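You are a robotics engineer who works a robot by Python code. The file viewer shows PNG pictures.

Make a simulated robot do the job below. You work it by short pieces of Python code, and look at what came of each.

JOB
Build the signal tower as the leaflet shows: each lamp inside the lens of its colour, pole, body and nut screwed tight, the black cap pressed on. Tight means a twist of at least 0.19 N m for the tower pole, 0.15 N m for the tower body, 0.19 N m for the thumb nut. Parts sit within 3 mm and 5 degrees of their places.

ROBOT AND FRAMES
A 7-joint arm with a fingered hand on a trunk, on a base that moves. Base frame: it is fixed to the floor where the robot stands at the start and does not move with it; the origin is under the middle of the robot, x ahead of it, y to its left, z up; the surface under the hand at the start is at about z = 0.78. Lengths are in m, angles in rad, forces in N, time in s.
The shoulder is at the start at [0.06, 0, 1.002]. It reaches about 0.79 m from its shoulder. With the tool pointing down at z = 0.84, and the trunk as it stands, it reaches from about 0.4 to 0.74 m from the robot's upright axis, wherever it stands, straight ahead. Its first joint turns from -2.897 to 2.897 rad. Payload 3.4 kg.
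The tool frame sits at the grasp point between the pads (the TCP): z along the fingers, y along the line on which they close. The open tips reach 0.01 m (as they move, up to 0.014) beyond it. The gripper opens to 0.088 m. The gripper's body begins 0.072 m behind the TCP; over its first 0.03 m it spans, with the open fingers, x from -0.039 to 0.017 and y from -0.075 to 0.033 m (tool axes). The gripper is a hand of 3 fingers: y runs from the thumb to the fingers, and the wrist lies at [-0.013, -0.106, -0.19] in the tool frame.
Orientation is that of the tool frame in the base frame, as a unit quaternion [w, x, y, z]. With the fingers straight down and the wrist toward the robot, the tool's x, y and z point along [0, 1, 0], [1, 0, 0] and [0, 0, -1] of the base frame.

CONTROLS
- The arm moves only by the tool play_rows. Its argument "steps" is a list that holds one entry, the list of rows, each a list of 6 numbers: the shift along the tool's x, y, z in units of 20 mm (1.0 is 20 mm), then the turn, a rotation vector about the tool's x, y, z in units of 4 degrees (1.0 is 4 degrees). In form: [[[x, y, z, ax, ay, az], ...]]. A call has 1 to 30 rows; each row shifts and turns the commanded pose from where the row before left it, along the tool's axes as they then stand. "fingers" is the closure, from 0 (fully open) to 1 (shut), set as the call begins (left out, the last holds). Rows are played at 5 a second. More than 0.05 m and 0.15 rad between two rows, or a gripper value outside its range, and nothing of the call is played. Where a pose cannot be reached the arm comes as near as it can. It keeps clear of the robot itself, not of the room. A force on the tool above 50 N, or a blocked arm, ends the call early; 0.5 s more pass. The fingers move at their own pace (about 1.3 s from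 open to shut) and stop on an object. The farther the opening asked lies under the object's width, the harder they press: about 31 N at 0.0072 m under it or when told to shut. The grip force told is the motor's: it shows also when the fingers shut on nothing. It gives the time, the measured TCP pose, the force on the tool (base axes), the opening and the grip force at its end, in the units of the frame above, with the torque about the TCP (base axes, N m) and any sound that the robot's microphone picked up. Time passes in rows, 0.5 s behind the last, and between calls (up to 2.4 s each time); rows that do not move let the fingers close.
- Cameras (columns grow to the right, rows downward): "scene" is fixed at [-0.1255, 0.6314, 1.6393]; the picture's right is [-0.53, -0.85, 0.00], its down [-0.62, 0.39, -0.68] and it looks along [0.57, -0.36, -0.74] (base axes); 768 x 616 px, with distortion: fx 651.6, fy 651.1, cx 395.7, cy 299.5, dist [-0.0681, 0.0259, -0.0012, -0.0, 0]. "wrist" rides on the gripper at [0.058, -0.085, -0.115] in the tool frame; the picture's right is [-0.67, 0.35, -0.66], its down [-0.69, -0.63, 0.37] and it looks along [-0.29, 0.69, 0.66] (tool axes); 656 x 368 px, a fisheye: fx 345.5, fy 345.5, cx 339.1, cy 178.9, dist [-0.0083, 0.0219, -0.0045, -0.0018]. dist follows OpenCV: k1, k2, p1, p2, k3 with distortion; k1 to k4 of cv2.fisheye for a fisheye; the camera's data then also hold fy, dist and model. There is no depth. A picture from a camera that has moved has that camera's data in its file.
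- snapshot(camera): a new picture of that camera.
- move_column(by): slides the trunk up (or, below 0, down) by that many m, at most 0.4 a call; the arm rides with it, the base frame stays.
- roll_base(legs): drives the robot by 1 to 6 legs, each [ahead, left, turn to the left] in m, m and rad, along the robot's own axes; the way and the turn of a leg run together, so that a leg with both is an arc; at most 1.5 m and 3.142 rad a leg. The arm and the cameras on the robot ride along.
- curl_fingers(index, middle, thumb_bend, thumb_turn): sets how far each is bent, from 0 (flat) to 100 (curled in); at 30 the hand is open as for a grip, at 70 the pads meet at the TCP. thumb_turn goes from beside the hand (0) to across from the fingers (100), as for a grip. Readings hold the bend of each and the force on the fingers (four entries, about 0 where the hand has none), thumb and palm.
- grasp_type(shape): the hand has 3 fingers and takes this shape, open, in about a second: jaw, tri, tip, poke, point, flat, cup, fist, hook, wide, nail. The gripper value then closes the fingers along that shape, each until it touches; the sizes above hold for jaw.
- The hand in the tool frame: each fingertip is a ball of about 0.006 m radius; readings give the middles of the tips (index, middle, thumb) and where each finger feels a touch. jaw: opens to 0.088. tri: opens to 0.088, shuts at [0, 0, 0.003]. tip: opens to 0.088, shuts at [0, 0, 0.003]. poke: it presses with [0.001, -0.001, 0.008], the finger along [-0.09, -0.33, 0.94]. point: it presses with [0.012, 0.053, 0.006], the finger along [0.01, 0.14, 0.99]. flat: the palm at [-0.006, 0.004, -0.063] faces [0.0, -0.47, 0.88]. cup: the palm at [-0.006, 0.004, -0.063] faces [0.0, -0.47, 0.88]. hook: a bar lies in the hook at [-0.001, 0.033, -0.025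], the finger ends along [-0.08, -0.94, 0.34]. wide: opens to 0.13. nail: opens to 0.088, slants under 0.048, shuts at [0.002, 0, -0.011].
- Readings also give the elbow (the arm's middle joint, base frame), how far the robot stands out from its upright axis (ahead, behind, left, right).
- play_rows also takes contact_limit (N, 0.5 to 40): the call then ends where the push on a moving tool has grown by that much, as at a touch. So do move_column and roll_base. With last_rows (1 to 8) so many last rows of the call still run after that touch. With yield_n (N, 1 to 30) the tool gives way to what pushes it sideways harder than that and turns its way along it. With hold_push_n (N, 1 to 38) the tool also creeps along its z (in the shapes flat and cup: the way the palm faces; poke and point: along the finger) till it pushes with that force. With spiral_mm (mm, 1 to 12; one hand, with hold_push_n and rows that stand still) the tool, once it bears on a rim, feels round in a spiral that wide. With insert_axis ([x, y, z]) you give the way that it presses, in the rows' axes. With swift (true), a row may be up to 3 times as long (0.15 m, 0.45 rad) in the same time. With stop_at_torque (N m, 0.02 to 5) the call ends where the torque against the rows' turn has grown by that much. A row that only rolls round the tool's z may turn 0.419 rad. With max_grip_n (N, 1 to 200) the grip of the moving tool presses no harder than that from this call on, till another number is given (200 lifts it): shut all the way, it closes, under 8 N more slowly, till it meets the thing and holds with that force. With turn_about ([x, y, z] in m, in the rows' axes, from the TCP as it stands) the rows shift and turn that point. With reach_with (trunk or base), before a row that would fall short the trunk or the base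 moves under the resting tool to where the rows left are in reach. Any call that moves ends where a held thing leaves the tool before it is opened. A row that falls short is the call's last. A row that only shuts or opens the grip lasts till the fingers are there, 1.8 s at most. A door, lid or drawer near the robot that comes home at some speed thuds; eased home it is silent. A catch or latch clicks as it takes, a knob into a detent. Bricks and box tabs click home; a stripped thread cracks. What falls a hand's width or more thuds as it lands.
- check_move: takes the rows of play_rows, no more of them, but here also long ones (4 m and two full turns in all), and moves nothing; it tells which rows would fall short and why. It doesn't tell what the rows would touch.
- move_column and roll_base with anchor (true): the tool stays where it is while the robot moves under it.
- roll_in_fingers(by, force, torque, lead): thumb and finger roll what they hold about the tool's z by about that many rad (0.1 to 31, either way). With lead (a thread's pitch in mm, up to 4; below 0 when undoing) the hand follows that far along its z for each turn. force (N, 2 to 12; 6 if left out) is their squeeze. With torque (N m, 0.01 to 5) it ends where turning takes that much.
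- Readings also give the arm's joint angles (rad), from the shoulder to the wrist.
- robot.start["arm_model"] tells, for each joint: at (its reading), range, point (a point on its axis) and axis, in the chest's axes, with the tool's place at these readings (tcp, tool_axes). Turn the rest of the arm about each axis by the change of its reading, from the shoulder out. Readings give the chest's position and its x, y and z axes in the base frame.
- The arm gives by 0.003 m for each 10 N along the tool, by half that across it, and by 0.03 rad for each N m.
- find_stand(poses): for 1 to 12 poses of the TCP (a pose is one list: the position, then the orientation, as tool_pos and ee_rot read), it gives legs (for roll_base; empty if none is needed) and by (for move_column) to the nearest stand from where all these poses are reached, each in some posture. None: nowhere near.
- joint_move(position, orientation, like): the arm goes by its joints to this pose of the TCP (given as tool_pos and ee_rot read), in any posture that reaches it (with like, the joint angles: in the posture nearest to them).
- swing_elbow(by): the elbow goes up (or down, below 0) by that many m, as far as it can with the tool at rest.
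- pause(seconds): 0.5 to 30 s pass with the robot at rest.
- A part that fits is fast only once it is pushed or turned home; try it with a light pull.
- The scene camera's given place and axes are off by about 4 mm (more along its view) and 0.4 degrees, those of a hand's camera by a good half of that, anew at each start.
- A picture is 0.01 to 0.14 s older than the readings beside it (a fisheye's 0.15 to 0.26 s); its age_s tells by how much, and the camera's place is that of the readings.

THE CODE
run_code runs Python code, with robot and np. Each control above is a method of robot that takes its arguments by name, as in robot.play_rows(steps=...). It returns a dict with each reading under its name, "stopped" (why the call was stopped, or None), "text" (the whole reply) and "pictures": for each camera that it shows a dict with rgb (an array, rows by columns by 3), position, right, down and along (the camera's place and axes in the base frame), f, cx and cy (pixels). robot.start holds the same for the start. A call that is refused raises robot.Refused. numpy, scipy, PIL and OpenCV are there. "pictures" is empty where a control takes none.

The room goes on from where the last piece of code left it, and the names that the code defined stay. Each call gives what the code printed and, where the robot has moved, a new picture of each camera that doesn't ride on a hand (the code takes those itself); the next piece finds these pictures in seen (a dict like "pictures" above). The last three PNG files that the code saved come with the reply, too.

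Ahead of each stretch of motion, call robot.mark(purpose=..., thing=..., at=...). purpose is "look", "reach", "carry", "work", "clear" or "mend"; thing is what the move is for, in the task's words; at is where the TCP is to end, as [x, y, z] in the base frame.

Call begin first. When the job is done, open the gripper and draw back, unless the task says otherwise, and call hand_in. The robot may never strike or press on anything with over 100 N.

Request:
begin()

```text
The code runs in /workdir/runs/start0.
time_s: 0.0
tool_pos: [0.4349, -0.0104, 1.0933]
ee_rot: [0.0, 0.707, 0.707, 0.0]
contact_force: [-0.1, -0.8, 0.8]
moment: [-0.02, 0.0, 0.04]
grip_width: 0.0871
grip_force: 0.0
shape: jaw
bend: [30.0, 30.0, 30.0, 97.0]
finger forces: [0.1, 0.1, 0.0, 0.0, 0.1, 0.1]
fingertips: [[0.0057, 0.0499, 0.0025], [-0.0086, 0.05, 0.0026], [-0.0004, -0.0499, 0.0009]]
joint angles: [0.044, -0.284, -0.033, 1.897, 0.051, 0.887, -0.098]
elbow: [0.0184, 0.0021, 1.2612]
trunk travel left (down, up): [-0.475, 0.115]
robot x, y, heading: [0.0015, 0.0007, -0.004]
stands out: [0.5, 0.245, 0.263, 0.236]
chest position: [0.0, 0.0005, 1.0001]
chest axes: [[1.0, 0.0, 0.0006], [0.0, 1.0, -0.0005], [-0.0006, 0.0005, 1.0]]
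at 0 s; pictures: scene
```

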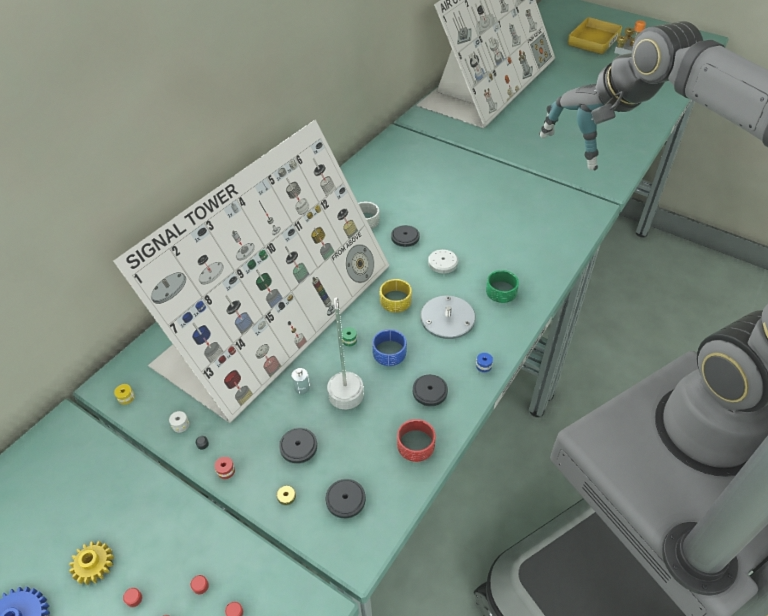

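```python
from PIL import Image
import cv2, json, os
print(os.getcwd())
print({k:(v if k not in('pictures',) else None) for k,v in robot.start.items()})
P=robot.start['pictures']
for k,v in P.items(): print(k,{a:b for a,b in v.items() if a!='rgb'})
s=P['scene']['rgb']
Image.fromarray(s).save('scene0.png')
def crop(img,x0,y0,x1,y1,k,name):
    Image.fromarray(img[y0:y1,x0:x1]).resize((int((x1-x0)*k),int((y1-y0)*k)),Image.LANCZOS).save(name)
crop(s,100,110,400,430,4,'leaf.png')
crop(s,100,180,560,540,3,'parts.png')
r=robot.snapshot(camera='wrist')
w=r['pictures']['wrist']
print({a:b for a,b in w.items() if a!='rgb'})
crop(w['rgb'],0,0,656,368,2,'w0.png')
```

```text
/workdir/runs/start0
{'stopped': None, 'text': 'time_s: 0.0\ntool_pos: [0.4349, -0.0104, 1.0933]\nee_rot: [0.0, 0.707, 0.707, 0.0]\ncontact_force: [-0.1, -0.8, 0.8]\nmoment: [-0.02, 0.0, 0.04]\ngrip_width: 0.0871\ngrip_force: 0.0\nshape: jaw\nbend: [30.0, 30.0, 30.0, 97.0]\nfinger forces: [0.1, 0.1, 0.0, 0.0, 0.1, 0.1]\nfingertips: [[0.0057, 0.0499, 0.0025], [-0.0086, 0.05, 0.0026], [-0.0004, -0.0499, 0.0009]]\njoint angles: [0.044, -0.284, -0.033, 1.897, 0.051, 0.887, -0.098]\nelbow: [0.0184, 0.0021, 1.2612]\ntrunk travel left (down, up): [-0.475, 0.115]\nrobot x, y, heading: [0.0015, 0.0007, -0.004]\nstands out: [0.5, 0.245, 0.263, 0.236]\nchest position: [0.0, 0.0005, 1.0001]\nchest axes: [[1.0, 0.0, 0.0006], [0.0, 1.0, -0.0005], [-0.0006, 0.0005, 1.0]]', 'time_s': 0.0, 'tool_pos': [0.4349, -0.0104, 1.0933], 'ee_rot': [0.0, 0.707, 0.707, 0.0], 'contact_force': [-0.1, -0.8, 0.8], 'moment': [-0.02, 0.0, 0.04], 'grip_width': 0.0871, 'grip_force': 0.0, 'shape': 'jaw', 'bend': [30.0, 30.0, 30.0, 97.0], 'finger forces': [0.1, 0.1, 0.0, 0.0, 0.1, 0.1], 'fingertips': [[0.0057, 0.0499, 0.0025], [-0.0086, 0.05, 0.0026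], [-0.0004, -0.0499, 0.0009]], 'joint angles': [0.044, -0.284, -0.033, 1.897, 0.051, 0.887, -0.098], 'elbow': [0.0184, 0.0021, 1.2612], 'trunk travel left (down, up)': [-0.475, 0.115], 'robot x, y, heading': [0.0015, 0.0007, -0.004], 'stands out': [0.5, 0.245, 0.263, 0.236], 'chest position': [0.0, 0.0005, 1.0001], 'chest axes': [[1.0, 0.0, 0.0006], [0.0, 1.0, -0.0005], [-0.0006, 0.0005, 1.0]], 'pictures': None, 'arm_model': {'at': [0.04451, -0.28501, -0.03316, 1.89665, 0.04974, 0.88628, -0.09809], 'range': [[-2.86234, 2.86234], [-1.46608, 2.05949], [-2.56563, 2.56563], [0.03491, 2.56563], [-2.86234, 2.86234], [-2.00713, 2.00713], [-3.00197, 3.00197]], 'point': [[0.0605, -0.0004, -0.1532], [0.0606, -0.0005, 0.0003], [0.0387, 0.0004, 0.0753], [0.0204, 0.0, 0.2598], [0.1209, -0.008, 0.2899], [0.3313, -0.024, 0.2811], [0.3734, -0.024, 0.2252]], 'axis': [[-0.0006, 0.0005, -1.0], [0.0445, 0.999, 0.0005], [-0.2802, 0.012, 0.9599], [0.0763, 0.997, 0.0098], [0.9963, -0.0758, -0.0416], [0.0782, 0.9952, 0.0595], [0.6013, 0.0005, -0.799]], 'slides': [False, False, False, False, False, False, False], 'tcp': [0.4371, -0.0112, 0.0913], 'tool_axes': [[-0.0001, 1.0, 0.0006], [1.0, 0.0001, -0.0007], [-0.0007, 0.0006, -1.0]]}}
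scene {'position': array([-0.1255,  0.6314,  1.6393]), 'right': array([-0.5304, -0.8477,  0.    ]), 'down': array([-0.6242,  0.3905, -0.6766]), 'along': array([ 0.5736, -0.3589, -0.7363]), 'f': 651.6, 'cx': 395.7, 'cy': 299.5, 'fy': 651.1, 'dist': array([-0.0681,  0.0259, -0.0012, -0.    ,  0.    ]), 'model': 'radial', 'age_s': 0.062}
wrist {'position': array([0.3501, 0.0464, 1.208 ]), 'right': array([ 0.3476, -0.6689,  0.6572]), 'down': array([-0.6283, -0.6862, -0.3663]), 'along': array([ 0.696 , -0.2856, -0.6588]), 'f': 345.5, 'cx': 339.1, 'cy': 178.9, 'fy': 345.5, 'dist': array([-0.0083,  0.0219, -0.0045, -0.0018]), 'model': 'fisheye', 'age_s': 0.185}
{'position': array([0.3501, 0.0464, 1.208 ]), 'right': array([ 0.3476, -0.6689,  0.6572]), 'down': array([-0.6283, -0.6862, -0.3663]), 'along': array([ 0.696 , -0.2856, -0.6588]), 'f': 345.5, 'cx': 339.1, 'cy': 178.9, 'fy': 345.5, 'dist': array([-0.0083,  0.0219, -0.0045, -0.0018]), 'model': 'fisheye', 'age_s': 0.185}
at 0 s; pictures: leaf.png, parts.png, w0.png
```

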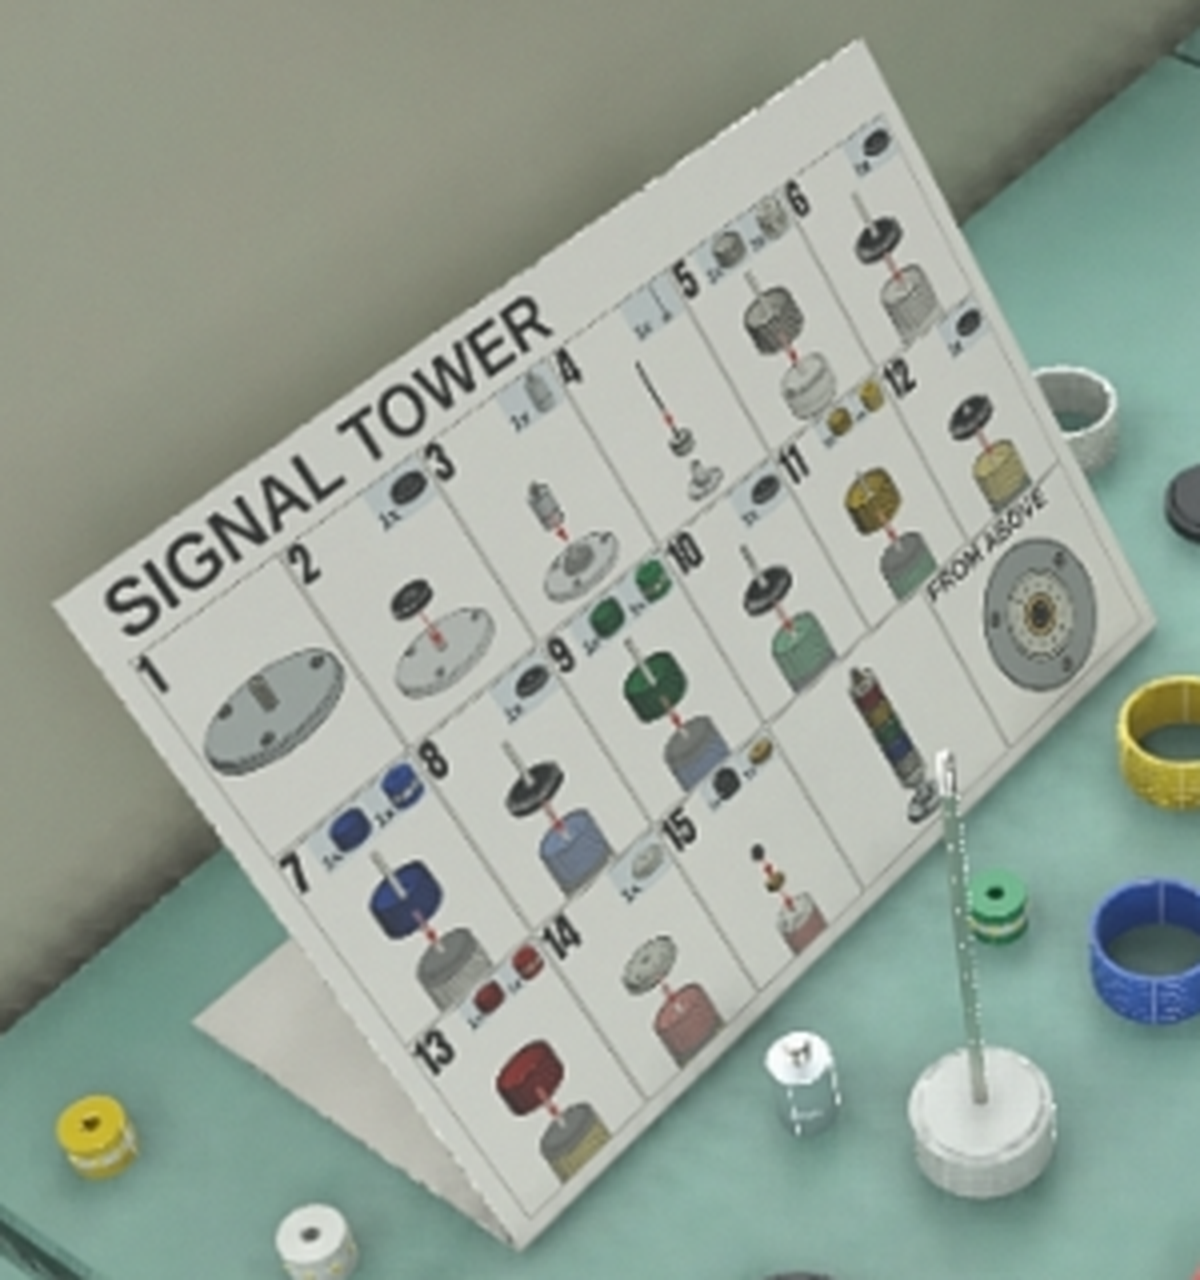

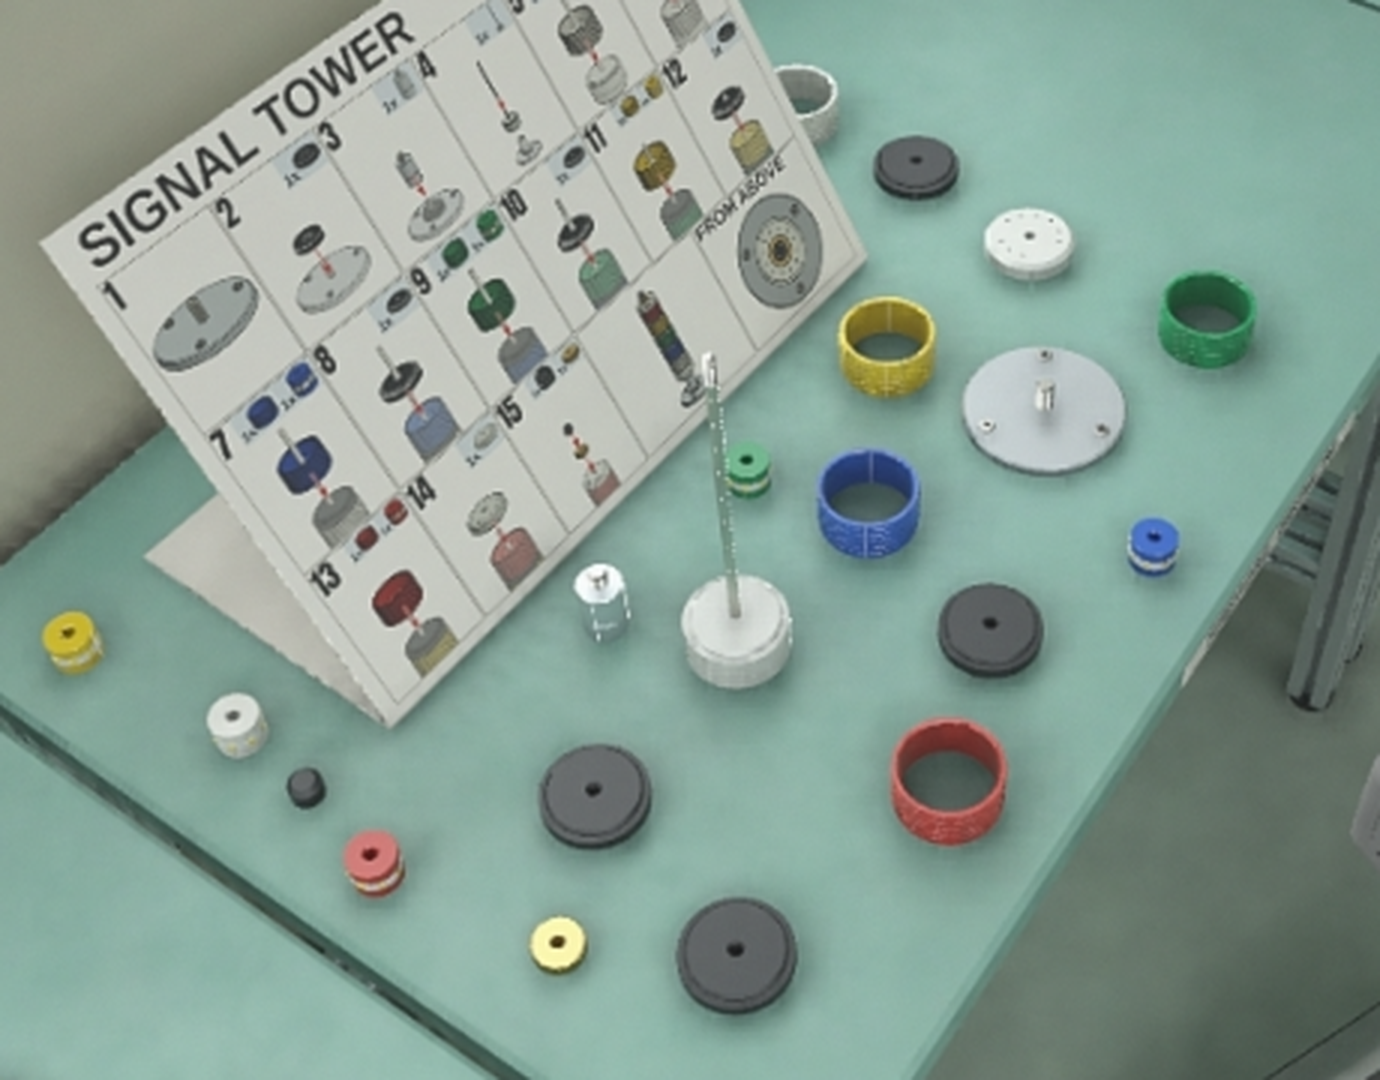

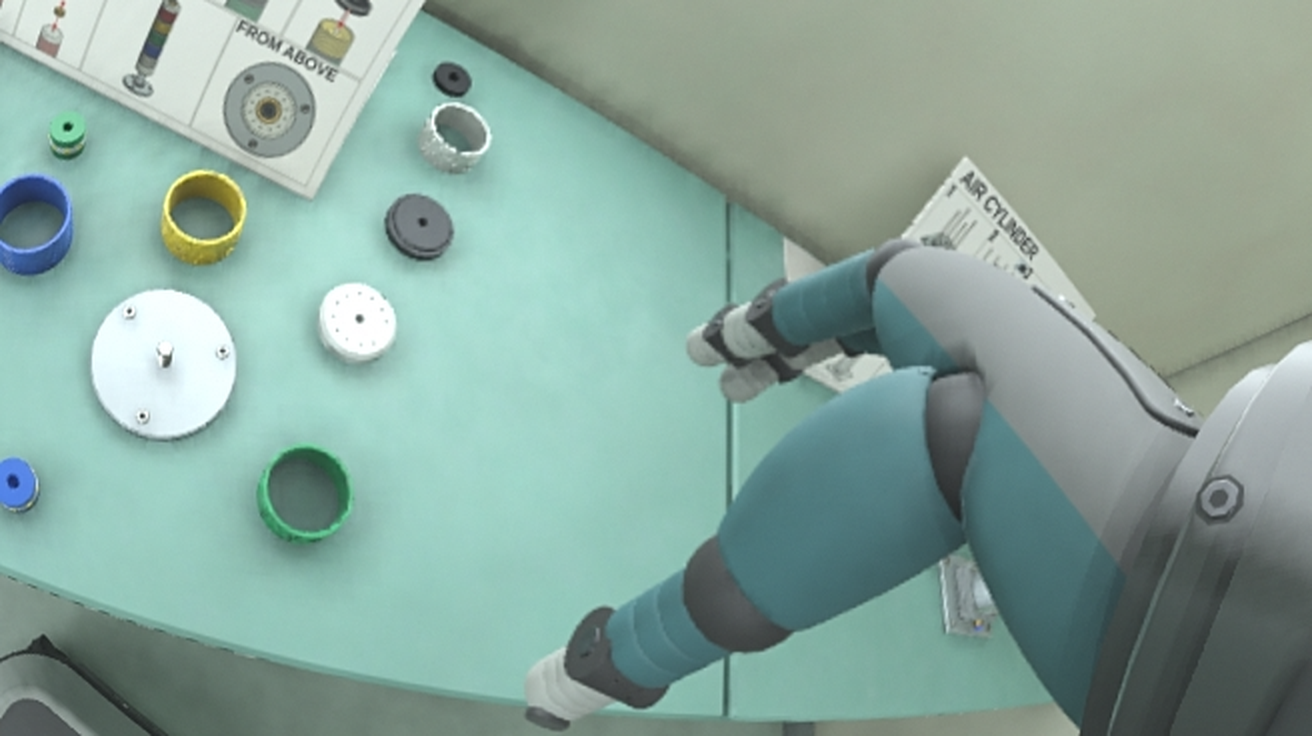

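```python
def grab(cam,n=1):
    acc=[]
    for i in range(n):
        p=robot.snapshot(camera=cam)['pictures'][cam]; acc.append(p['rgb'].astype(float))
    p=dict(p); p['rgb']=np.mean(acc,0).round().astype(np.uint8); p['std']=np.std(acc,0).mean()
    return p
S0=grab('scene',8); W0=grab('wrist',8)
print(S0['std'],W0['std'])
def KM(c): return np.array([[c['f'],0,c['cx']],[0,c['fy'],c['cy']],[0,0,1.]])
def RM(c): return np.array([c['right'],c['down'],c['along']])
def ray(c,u,v):
    p=np.array([[[u,v]]],float)
    if c['model']=='fisheye': n=cv2.fisheye.undistortPoints(p,KM(c),np.array(c['dist'],float))[0,0]
    else: n=cv2.undistortPoints(p,KM(c),np.array(c['dist'],float))[0,0]
    d=RM(c).T@np.array([n[0],n[1],1]); return d/np.linalg.norm(d)
def onz(c,u,v,z):
    d=ray(c,u,v); o=np.array(c['position']); return o+d*(z-o[2])/d[2]
def proj(c,X):
    X=np.atleast_2d(np.array(X,float)); q=(X-c['position'])@RM(c).T
    if c['model']=='fisheye':
        r=np.hypot(q[:,0],q[:,1]); th=np.arctan2(r,q[:,2]); k=c['dist']
        td=th*(1+k[0]*th**2+k[1]*th**4+k[2]*th**6+k[3]*th**8); s=td/np.maximum(r,1e-12)
        return np.c_[c['f']*q[:,0]*s+c['cx'],c['fy']*q[:,1]*s+c['cy']]
    x=q[:,0]/q[:,2];y=q[:,1]/q[:,2];k1,k2,p1,p2,k3=c['dist'];r2=x*x+y*y
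    f=1+k1*r2+k2*r2**2+k3*r2**3
    return np.c_[c['f']*(x*f+2*p1*x*y+p2*(r2+2*x*x))+c['cx'],c['fy']*(y*f+p1*(r2+2*y*y)+2*p2*x*y)+c['cy']]
def tri(obs):
    A=np.zeros((3,3));b=np.zeros(3)
    L=[]
    for c,u,v in obs:
        d=ray(c,u,v);M=np.eye(3)-np.outer(d,d);A+=M;b+=M@c['position'];L.append((M,c['position']))
    X=np.linalg.solve(A,b); return X,[round(float(np.linalg.norm(M@(X-o))),4) for M,o in L]
src=np.float32([[113.5,260.5],[315.5,120],[389,266.5],[230,422]])
H=cv2.getPerspectiveTransform(src,np.float32([[0,0],[1800,0],[1800,1200],[0,1200]]))
L=cv2.warpPerspective(S0['rgb'],H,(1800,1200),flags=cv2.INTER_LANCZOS4)
Image.fromarray(L).save('leaf.png')
crop(W0['rgb'],0,0,260,280,5,'w0.png')
for n,(a,b) in dict(stud=((448,308),(82,176)),white=((443,258.5),(179.5,159)),disc=((405.3,233.3),(211,111)),glamp=((348.7,333.3),(33.5,63.5)),blamp=((484.7,359),(6.5,240.5))).items():
    print(n,tri([(S0,*a),(W0,*b)]))
```

```text
0.6907824486657713 4.775444403258562
stud (array([0.47147225, 0.15444746, 0.79535254]), [0.0044, 0.0044])
white (array([0.58844553, 0.08404544, 0.78667948]), [0.0064, 0.0064])
disc (array([0.68551193, 0.10566976, 0.78866729]), [0.0067, 0.0067])
glamp (array([0.51838262, 0.32699971, 0.79162481]), [0.006, 0.006])
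blamp (array([0.3523288 , 0.16555333, 0.7883833 ]), [0.0051, 0.0051])
at 0 s; pictures: leaf.png, w0.png
```

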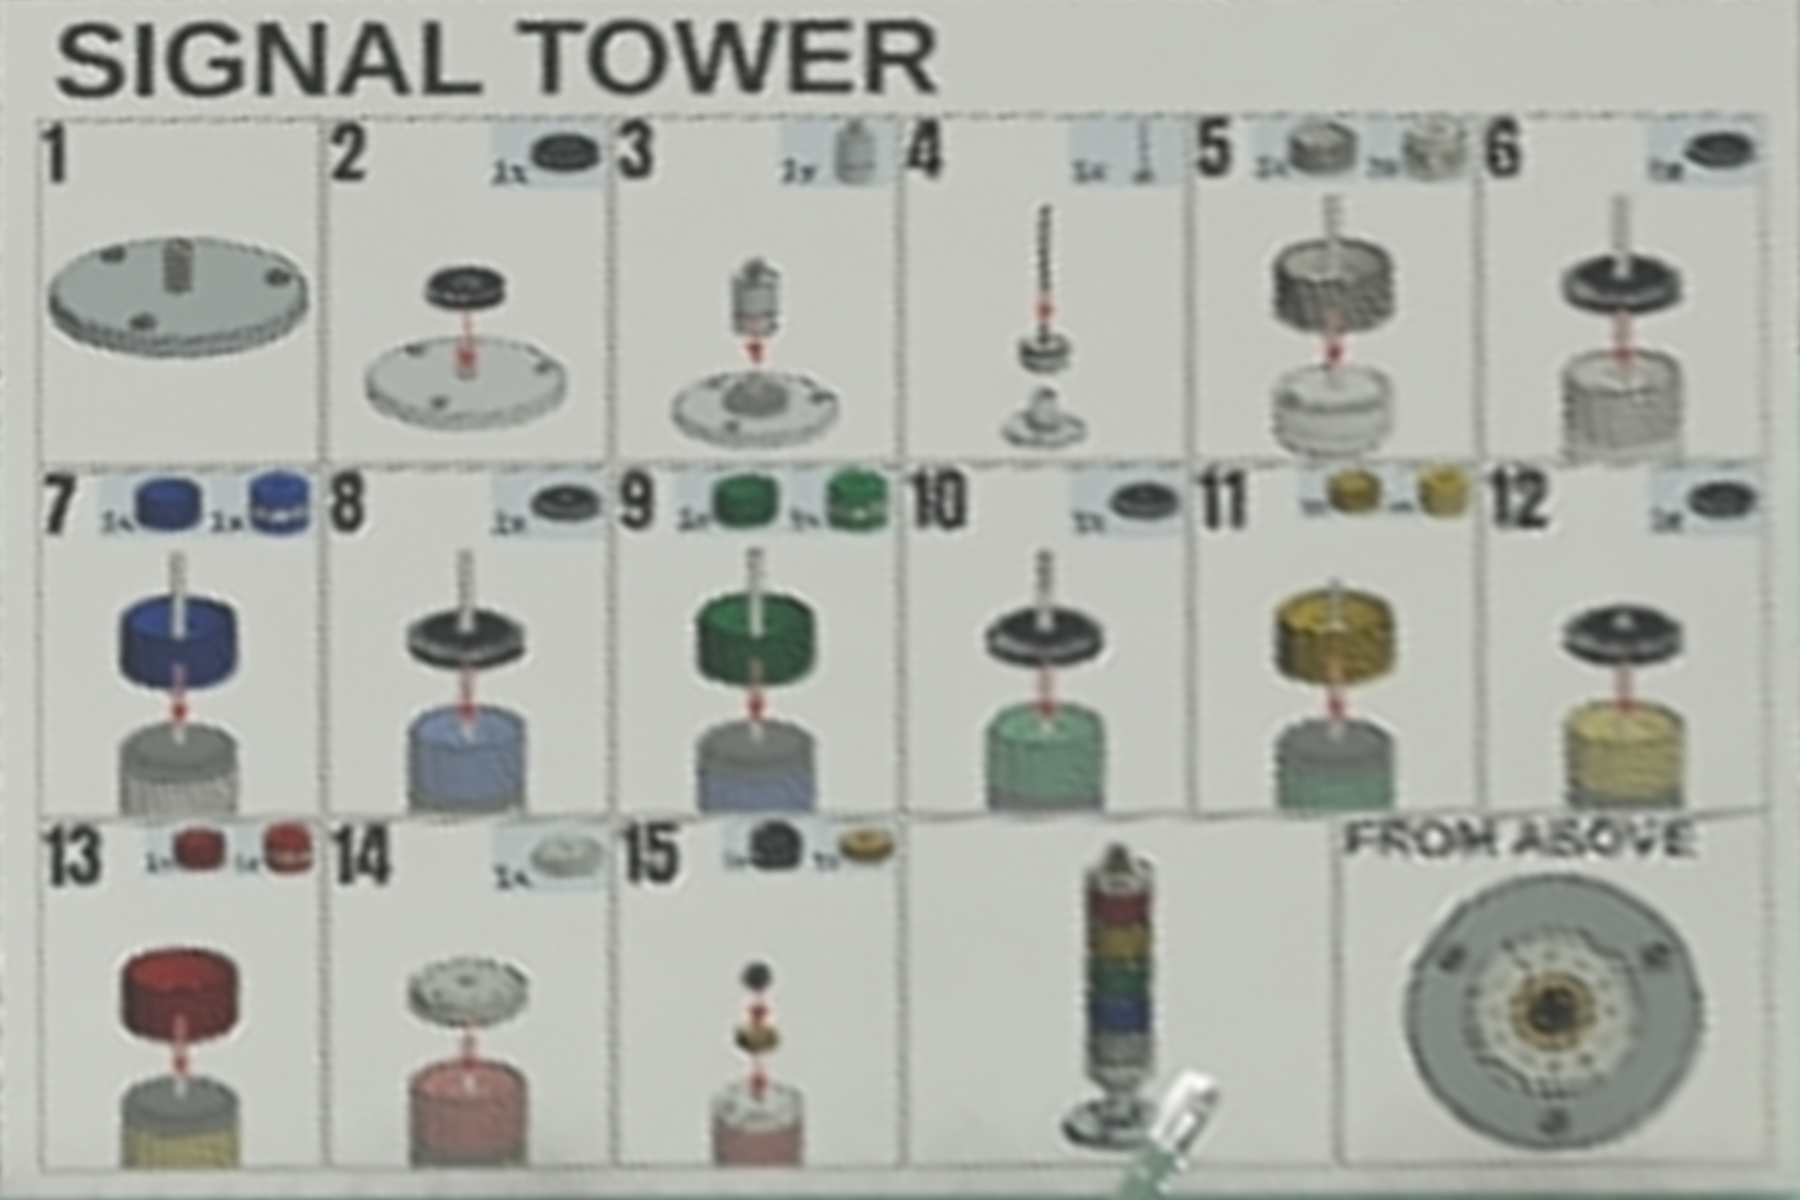

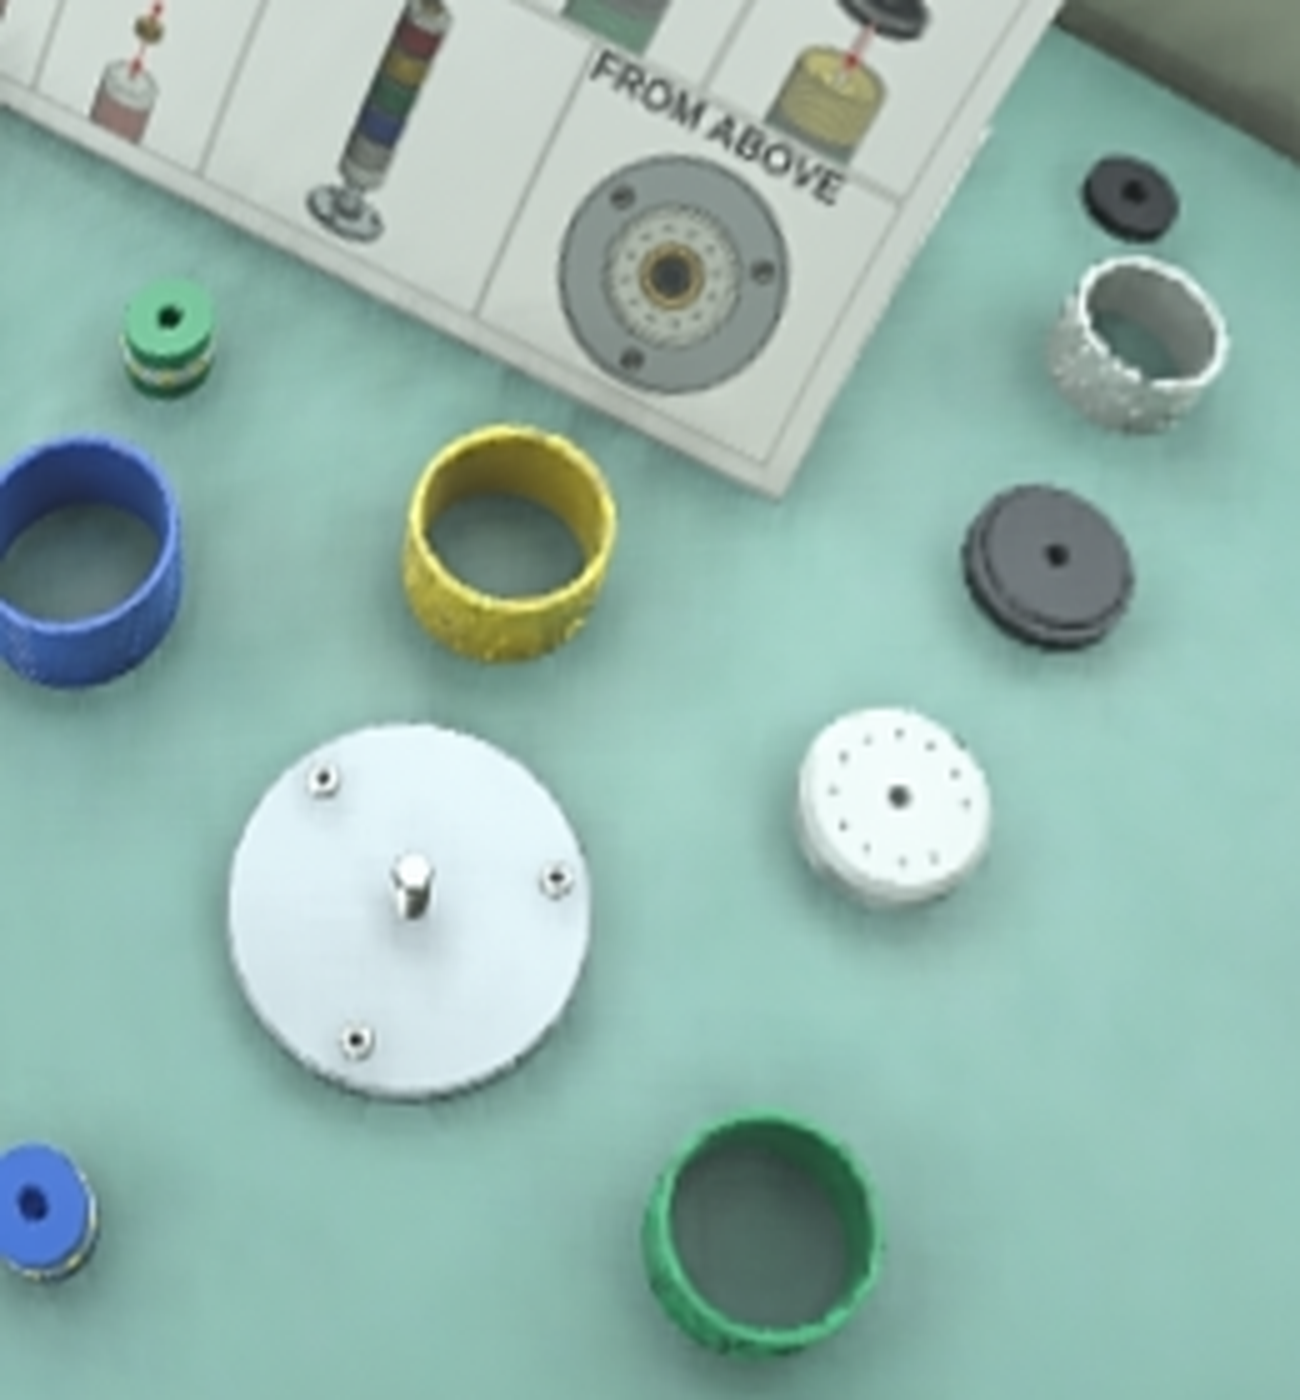

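```python
def gridcrop(img,x0,y0,x1,y1,k,name=None,step=10,pts=None,lines=None):
    a=cv2.resize(np.ascontiguousarray(img[y0:y1,x0:x1]),None,fx=k,fy=k,interpolation=cv2.INTER_CUBIC)
    f=lambda u,v:(int(round((u-x0+.5)*k-.5)),int(round((v-y0+.5)*k-.5)))
    if step:
        for x in range((x0//step+1)*step,x1,step):
            X=f(x,0)[0]; cv2.line(a,(X,0),(X,8),(255,255,0),1); cv2.putText(a,str(x),(X-12,20),0,.38,(255,255,0),1)
        for y in range((y0//step+1)*step,y1,step):
            Y=f(0,y)[1]; cv2.line(a,(0,Y),(8,Y),(255,255,0),1); cv2.putText(a,str(y),(10,Y+4),0,.38,(255,255,0),1)
    if pts is not None:
        for u,v in pts: cv2.drawMarker(a,f(u,v),(255,0,255),cv2.MARKER_CROSS,9,1)
    if lines is not None:
        for l in lines:
            for u,v in l: cv2.circle(a,f(u,v),1,(255,0,0),-1)
    if name: Image.fromarray(a).save(name)
    return a
gridcrop(S0['rgb'],270,280,450,470,8,'a.png')
gridcrop(S0['rgb'],350,190,530,380,8,'b.png')
gridcrop(S0['rgb'],105,370,385,530,6,'c.png')
for n,(u,v,z) in dict(stud=(448,308,.805),cover=(443,258.5,.795),discA=(405.3,233.3,.79),glamp=(348.7,333.3,.805),blamp=(484.7,359,.805),ylamp=(123,391,.805),wlamp=(177.5,418.5,.805),cap=(202,440,.795),rlamp=(223.5,464.7,.805),nut=(285.7,494,.79),discB=(345,496.5,.79),discC=(297.7,443,.79),discD=(430,387.7,.79),rlens=(416.5,436,.81),blens=(389.5,343,.81),ylens=(396,291,.81),glens=(502,282,.81),body=(344.7,385,.81),pole=(300,374,.82),e1=(620,205,.78),e2=(362,598,.78),e3=(75,397,.78),lf1=(230,422,.78),lf2=(389,266.5,.78),lf3=(149,365,.78)).items():
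    print(n,onz(S0,u,v,z).round(3))
for n,(u,v,z) in dict(washer=(226.6,38.4,.786),wlens=(230.6,64,.81),disc=(211,111,.79),cover=(179.5,159,.795),stud=(82,174,.805)).items():
    print('W',n,onz(W0,u,v,z).round(3))
```

```text
stud [0.46  0.159 0.805]
cover [0.574 0.09  0.795]
discA [0.675 0.108 0.79 ]
glamp [0.501 0.331 0.805]
blamp [0.338 0.172 0.805]
ylamp [0.585 0.688 0.805]
wlamp [0.492 0.631 0.805]
cap [0.445 0.613 0.795]
rlamp [0.384 0.601 0.805]
nut [0.304 0.544 0.79 ]
discB [0.257 0.475 0.79 ]
discC [0.368 0.493 0.79 ]
discD [0.347 0.272 0.79 ]
rlens [0.276 0.345 0.81 ]
blens [0.444 0.287 0.81 ]
ylens [0.537 0.216 0.81 ]
glens [0.456 0.045 0.81 ]
body [0.41  0.389 0.81 ]
pole [0.458 0.441 0.82 ]
e1 [ 0.523 -0.326  0.78 ]
e2 [0.129 0.523 0.78 ]
e3 [0.636 0.76  0.78 ]
lf1 [0.462 0.564 0.78 ]
lf2 [0.622 0.179 0.78 ]
lf3 [0.635 0.637 0.78 ]
W washer [0.843 0.198 0.786]
W wlens [0.777 0.145 0.81 ]
W disc [0.693 0.107 0.79 ]
W cover [0.591 0.085 0.795]
W stud [0.474 0.156 0.805]
at 0 s; pictures: a.png, b.png, c.png
```

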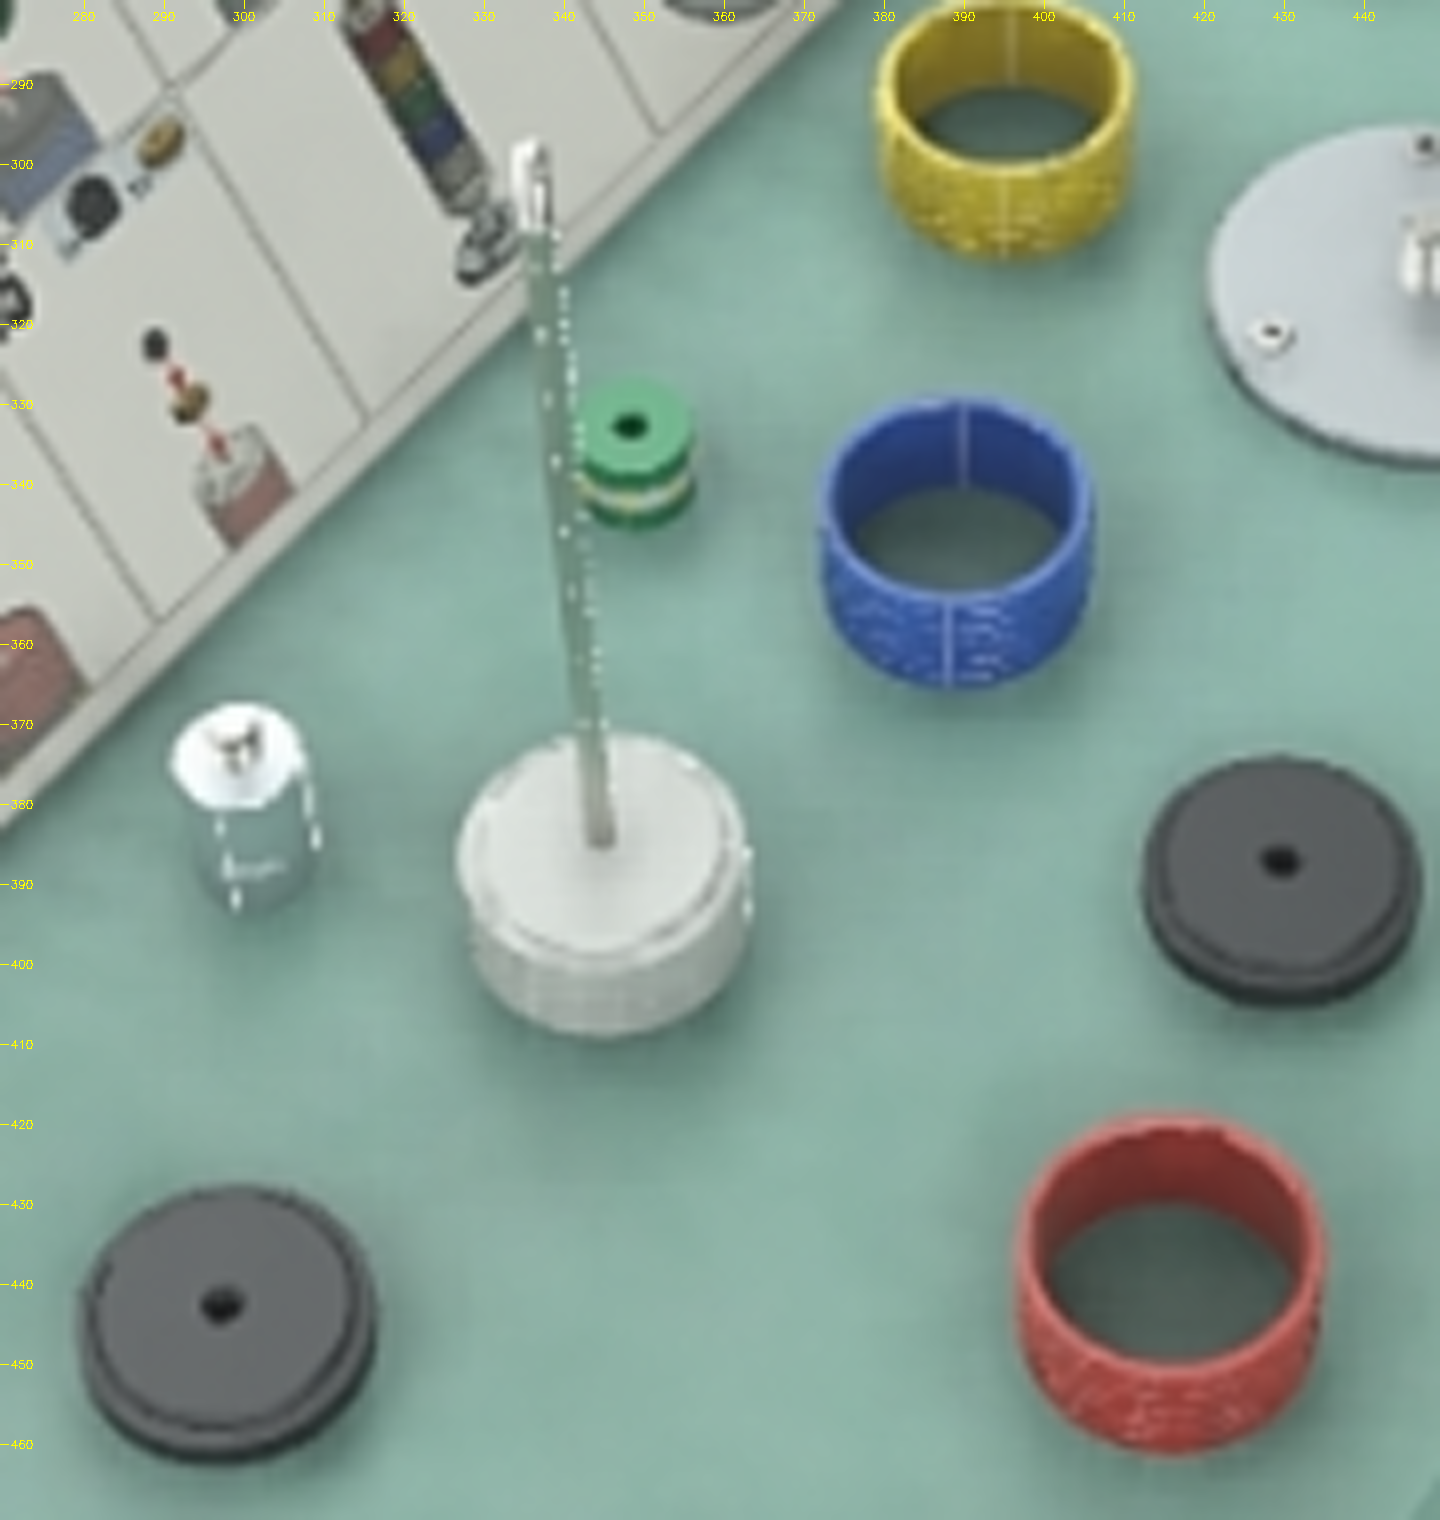

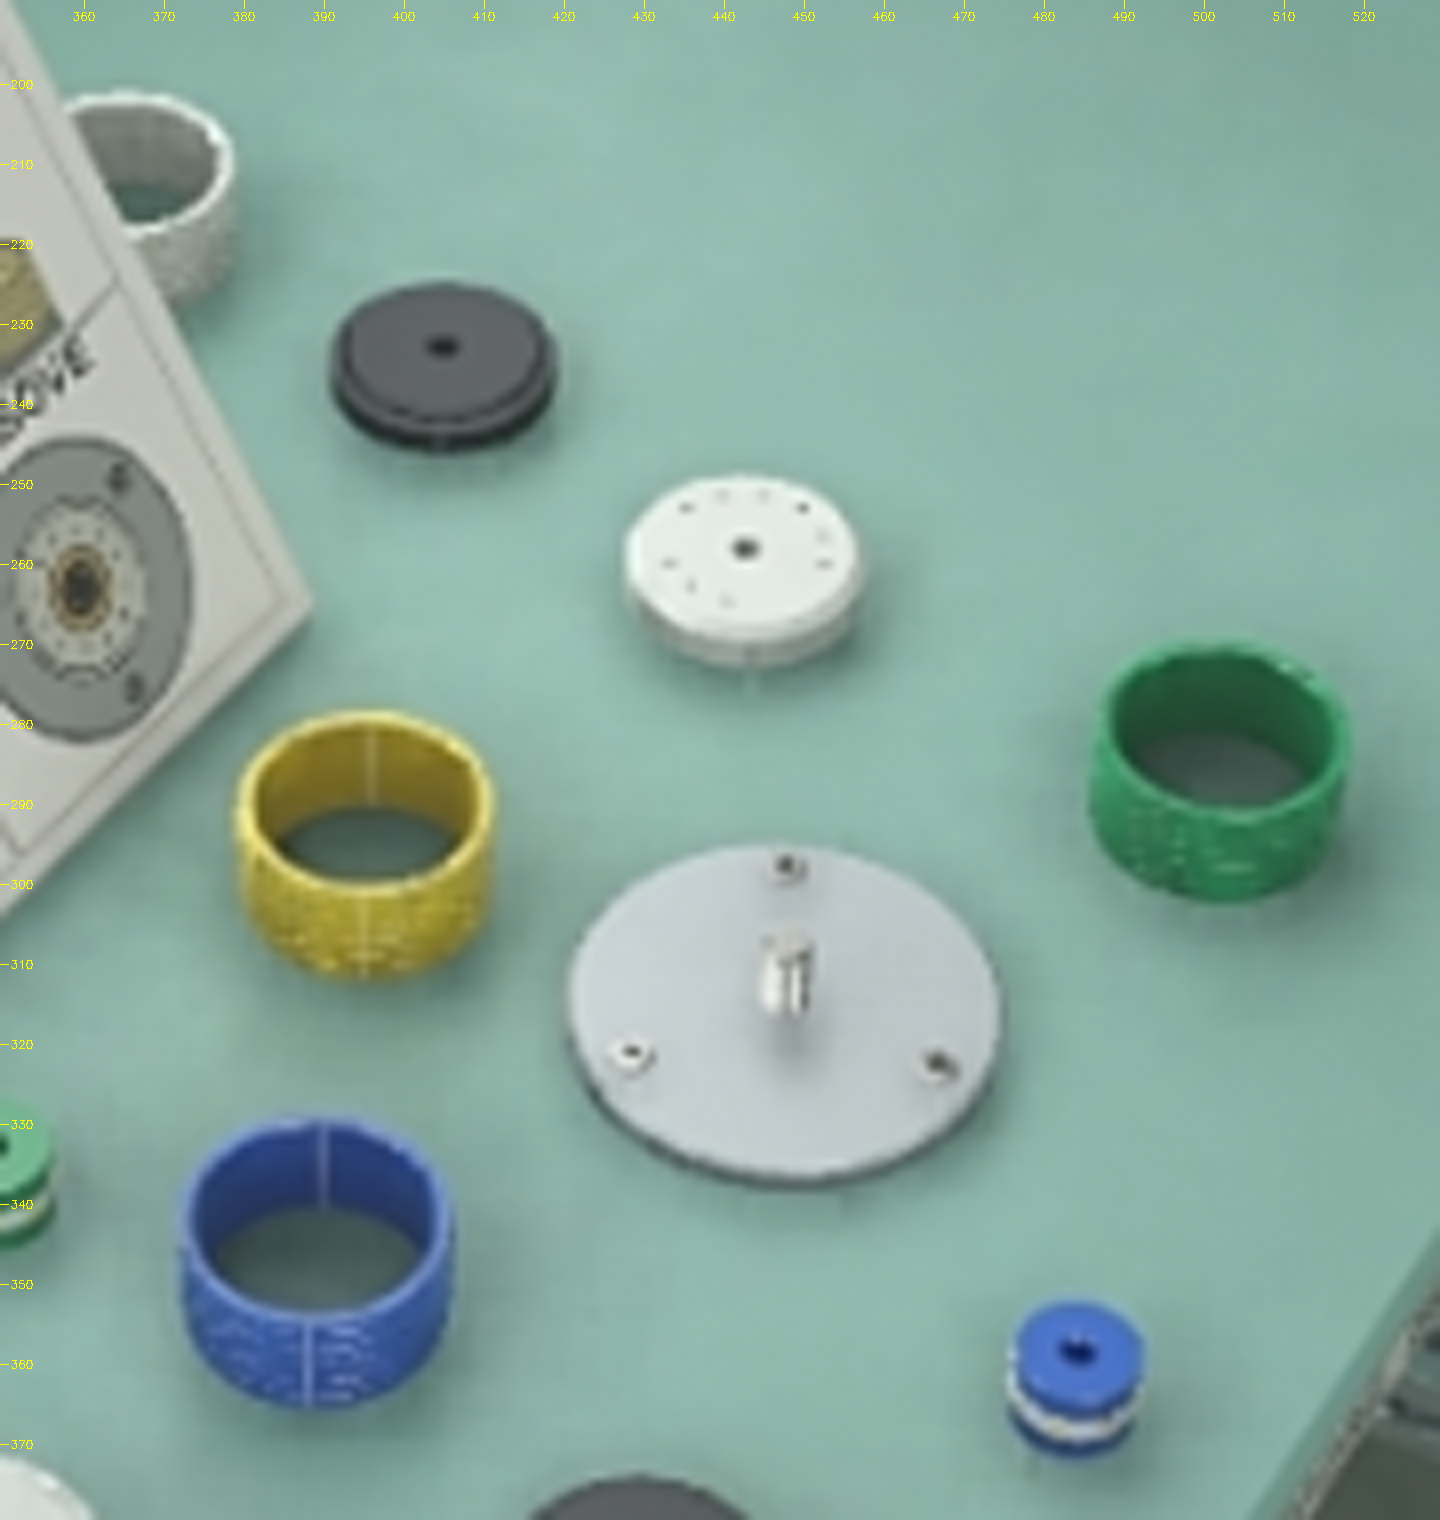

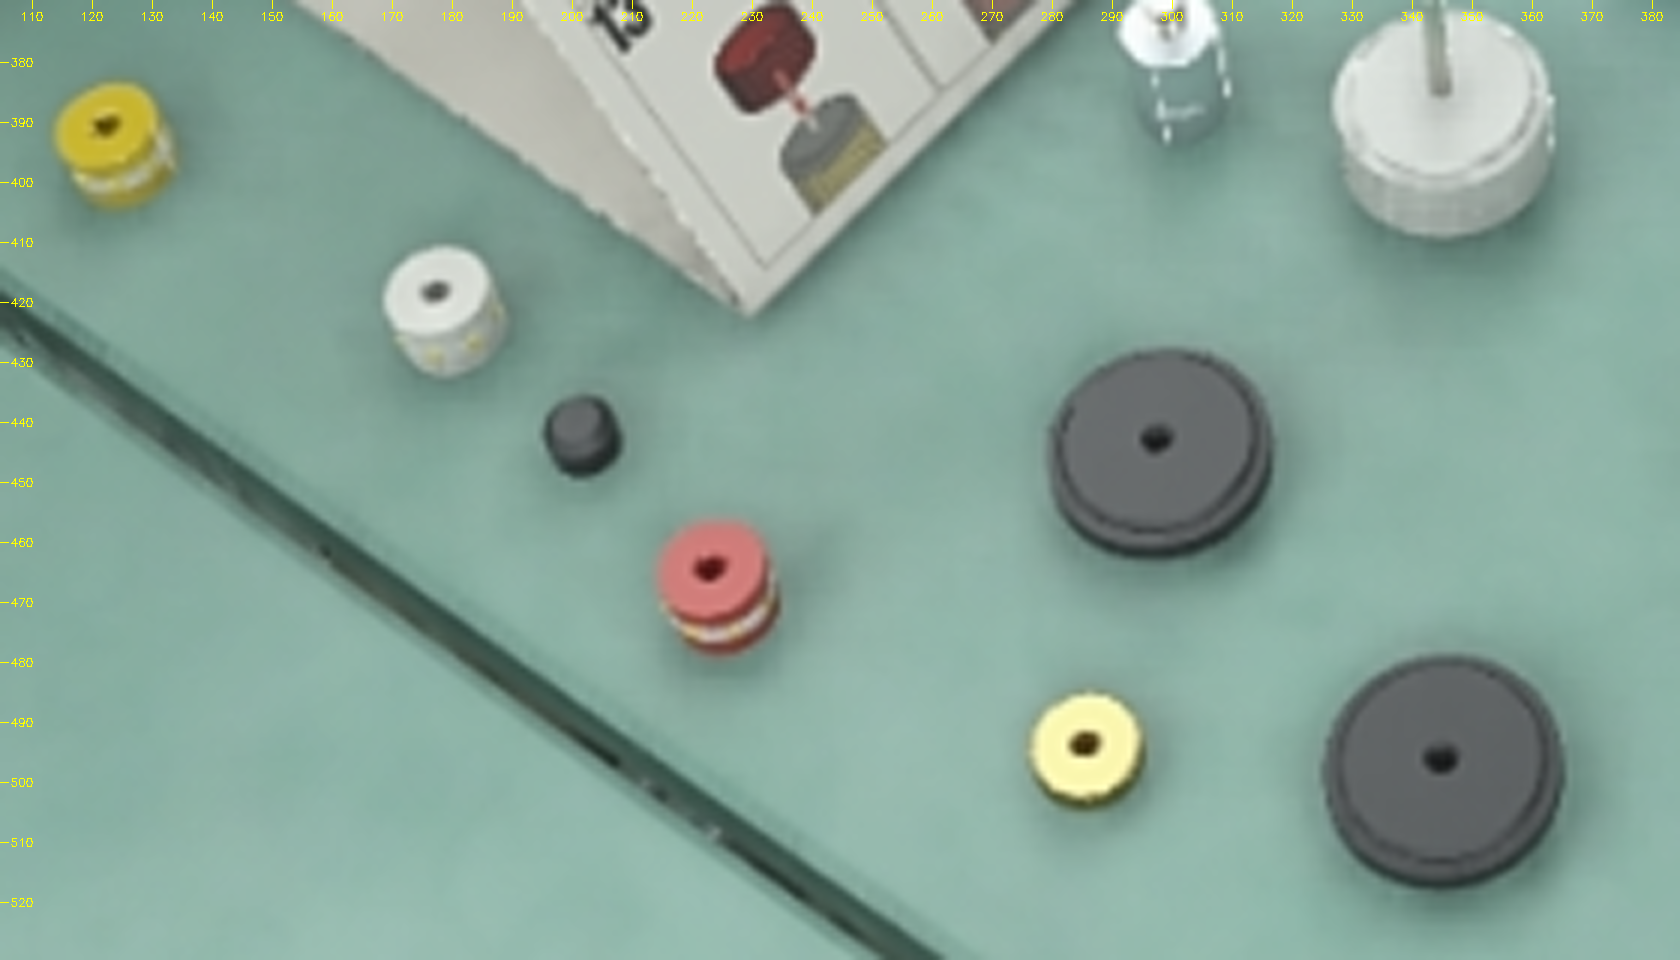

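```python
from scipy.optimize import least_squares
from scipy.spatial.transform import Rotation as Rot
from scipy import ndimage as ndi
def circ(C,r,n=60,a0=0,a1=2*np.pi,N=None):
    a=np.linspace(a0,a1,n,endpoint=(a1-a0)<6.28)
    p=np.c_[r*np.cos(a),r*np.sin(a),0*a]
    if N is not None:
        N=np.array(N,float);N/=np.linalg.norm(N); ax=np.cross([0,0,1],N); s=np.linalg.norm(ax)
        if s>1e-9: p=Rot.from_rotvec(ax/s*np.arctan2(s,N[2])).apply(p)
    return np.array(C)+p
ZT=0.775
def s8(x,y,x0,y0,k=8): return (x0+(x+.5)/k-.5,y0+(y+.5)/k-.5)
def dims(c,top,L,R,bot,h0=.03,zt=ZT):
    # top centre px, left/right px of top rim, lowest px of bottom rim
    def f(p):
        C=onz(c,*top,zt+p[1]); q=proj(c,circ(C,p[0],360)); b=proj(c,circ([C[0],C[1],zt],p[0],360))
        return [(q[:,0].max()-q[:,0].min())-(R-L), b[:,1].max()-bot]
    s=least_squares(f,[.02,h0]).x
    return (2*s[0]*1000).round(1),(s[1]*1000).round(1),onz(c,*top,zt+s[1]).round(4)
A=lambda x,y:s8(x,y,270,280);B=lambda x,y:s8(x,y,350,190);Cc=lambda x,y:s8(x,y,105,370,6)
print('blens',dims(S0,A(959,498),0,(1095-823)/8,A(0,688)[1]))
print('rlens',dims(S0,A(1173,1245),0,(1327-1020)/8,A(0,1455)[1]))
print('ylens',dims(S0,B(366,802),0,(495-238)/8,B(0,980)[1]))
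print('discD',dims(S0,A(1280,861),0,(1421-1143)/8,A(0,1008)[1]))
print('discC',dims(S0,A(222,1305),0,(377-79)/8,A(0,1464)[1]))
print('cover',dims(S0,B(745,548),0,(862-625)/8,B(0,668)[1]))
print('body',dims(S0,A(600,842),0,(748-458)/8,A(0,1036)[1]))
print('pole',dims(S0,A(238,757),0,(305-172)/8,A(0,912)[1]))
print('glamp',dims(S0,A(630,426),0,(692-570)/8,A(0,529)[1]))
print('blamp',dims(S0,B(1078,1352),0,(1144-1014)/8,B(0,1457)[1]))
print('rlamp',dims(S0,Cc(710,568),0,(772-657)/6,Cc(0,656)[1]))
print('nut',dims(S0,Cc(1085,744),0,(1143-1030)/6,Cc(0,811)[1]))
print('cap',dims(S0,Cc(578,424),0,(621-544)/6,Cc(0,478)[1]))
print('plate',dims(S0,B(785,1008),0,(1000-570)/8,B(0,1190)[1]))
# rod and stud heights
def height(c,base,zb,top):
    C=onz(c,*base,zb); s=least_squares(lambda h:proj(c,C+[0,0,h[0]])[0]-top,[.05]); return s.x,s.fun
print('rod',height(S0,A(600,842),ZT+.033,A(528,150)))
print('stud',height(S0,B(785,1008),ZT+.005,B(788,945)))
# leaflet
for n,(u,v) in dict(TL=(113.5,260.5),TR=(315.5,120)).items():
    for z in (1.0,1.03,1.06): print(n,z,onz(S0,u,v,z).round(3))
for z in (.7,.75,.8,.85): print('platform corner',z,onz(S0,555,436,z).round(3))
for z in (.1,.2,.3): print('base corner',z,onz(S0,490,580,z).round(3),onz(S0,560,510,z).round(3))
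print('leg',onz(S0,537,412,0).round(3))
gridcrop(S0['rgb'],440,180,768,616,3,'a.png',step=20)
gridcrop(S0['rgb'],520,0,768,200,6,'b.png',step=20)
```

```text
blens (np.float64(56.0), np.float64(27.7), array([0.4514, 0.2826, 0.8027]))
rlens (np.float64(56.3), np.float64(27.3), array([0.281 , 0.3416, 0.8023]))
ylens (np.float64(56.8), np.float64(27.3), array([0.5466, 0.2117, 0.8023]))
discD (np.float64(55.1), np.float64(10.7), array([0.3508, 0.2701, 0.7857]))
discC (np.float64(55.3), np.float64(9.8), array([0.3722, 0.4927, 0.7848]))
cover (np.float64(55.9), np.float64(12.1), array([0.5815, 0.0844, 0.7871]))
body (np.float64(56.6), np.float64(25.4), array([0.4167, 0.3864, 0.8004]))
pole (np.float64(26.0), np.float64(34.5), array([0.4661, 0.4395, 0.8095]))
glamp (np.float64(25.7), np.float64(18.7), array([0.5109, 0.3273, 0.7937]))
blamp (np.float64(26.5), np.float64(18.1), array([0.346 , 0.1659, 0.7931]))
rlamp (np.float64(27.5), np.float64(18.5), array([0.3918, 0.6015, 0.7935]))
nut (np.float64(26.5), np.float64(7.7), array([0.3087, 0.5432, 0.7827]))
cap (np.float64(19.1), np.float64(10.1), array([0.4517, 0.6142, 0.7851]))
plate (np.float64(94.1), np.float64(5.3), array([0.4629, 0.1558, 0.7803]))
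rod (array([0.19784112]), array([ 0.28531928, -0.02852374]))
stud (array([0.0206038]), array([0.32781582, 0.0293707 ]))
TL 1.0 [0.65  0.621 1.   ]
TL 1.03 [0.614 0.622 1.03 ]
TL 1.06 [0.577 0.622 1.06 ]
TR 1.0 [0.821 0.21  1.   ]
TR 1.03 [0.776 0.229 1.03 ]
TR 1.06 [0.732 0.249 1.06 ]
platform corner 0.7 [0.207 0.113 0.7  ]
platform corner 0.75 [0.189 0.141 0.75 ]
platform corner 0.8 [0.171 0.168 0.8  ]
platform corner 0.85 [0.154 0.196 0.85 ]
base corner 0.1 [0.207 0.165 0.1  ] [ 0.25  -0.088  0.1  ]
base corner 0.2 [0.185 0.196 0.2  ] [ 0.226 -0.041  0.2  ]
base corner 0.3 [0.163 0.226 0.3  ] [0.202 0.006 0.3  ]
leg [ 0.545 -0.282  0.   ]
at 0 s; pictures: a.png, b.png
```

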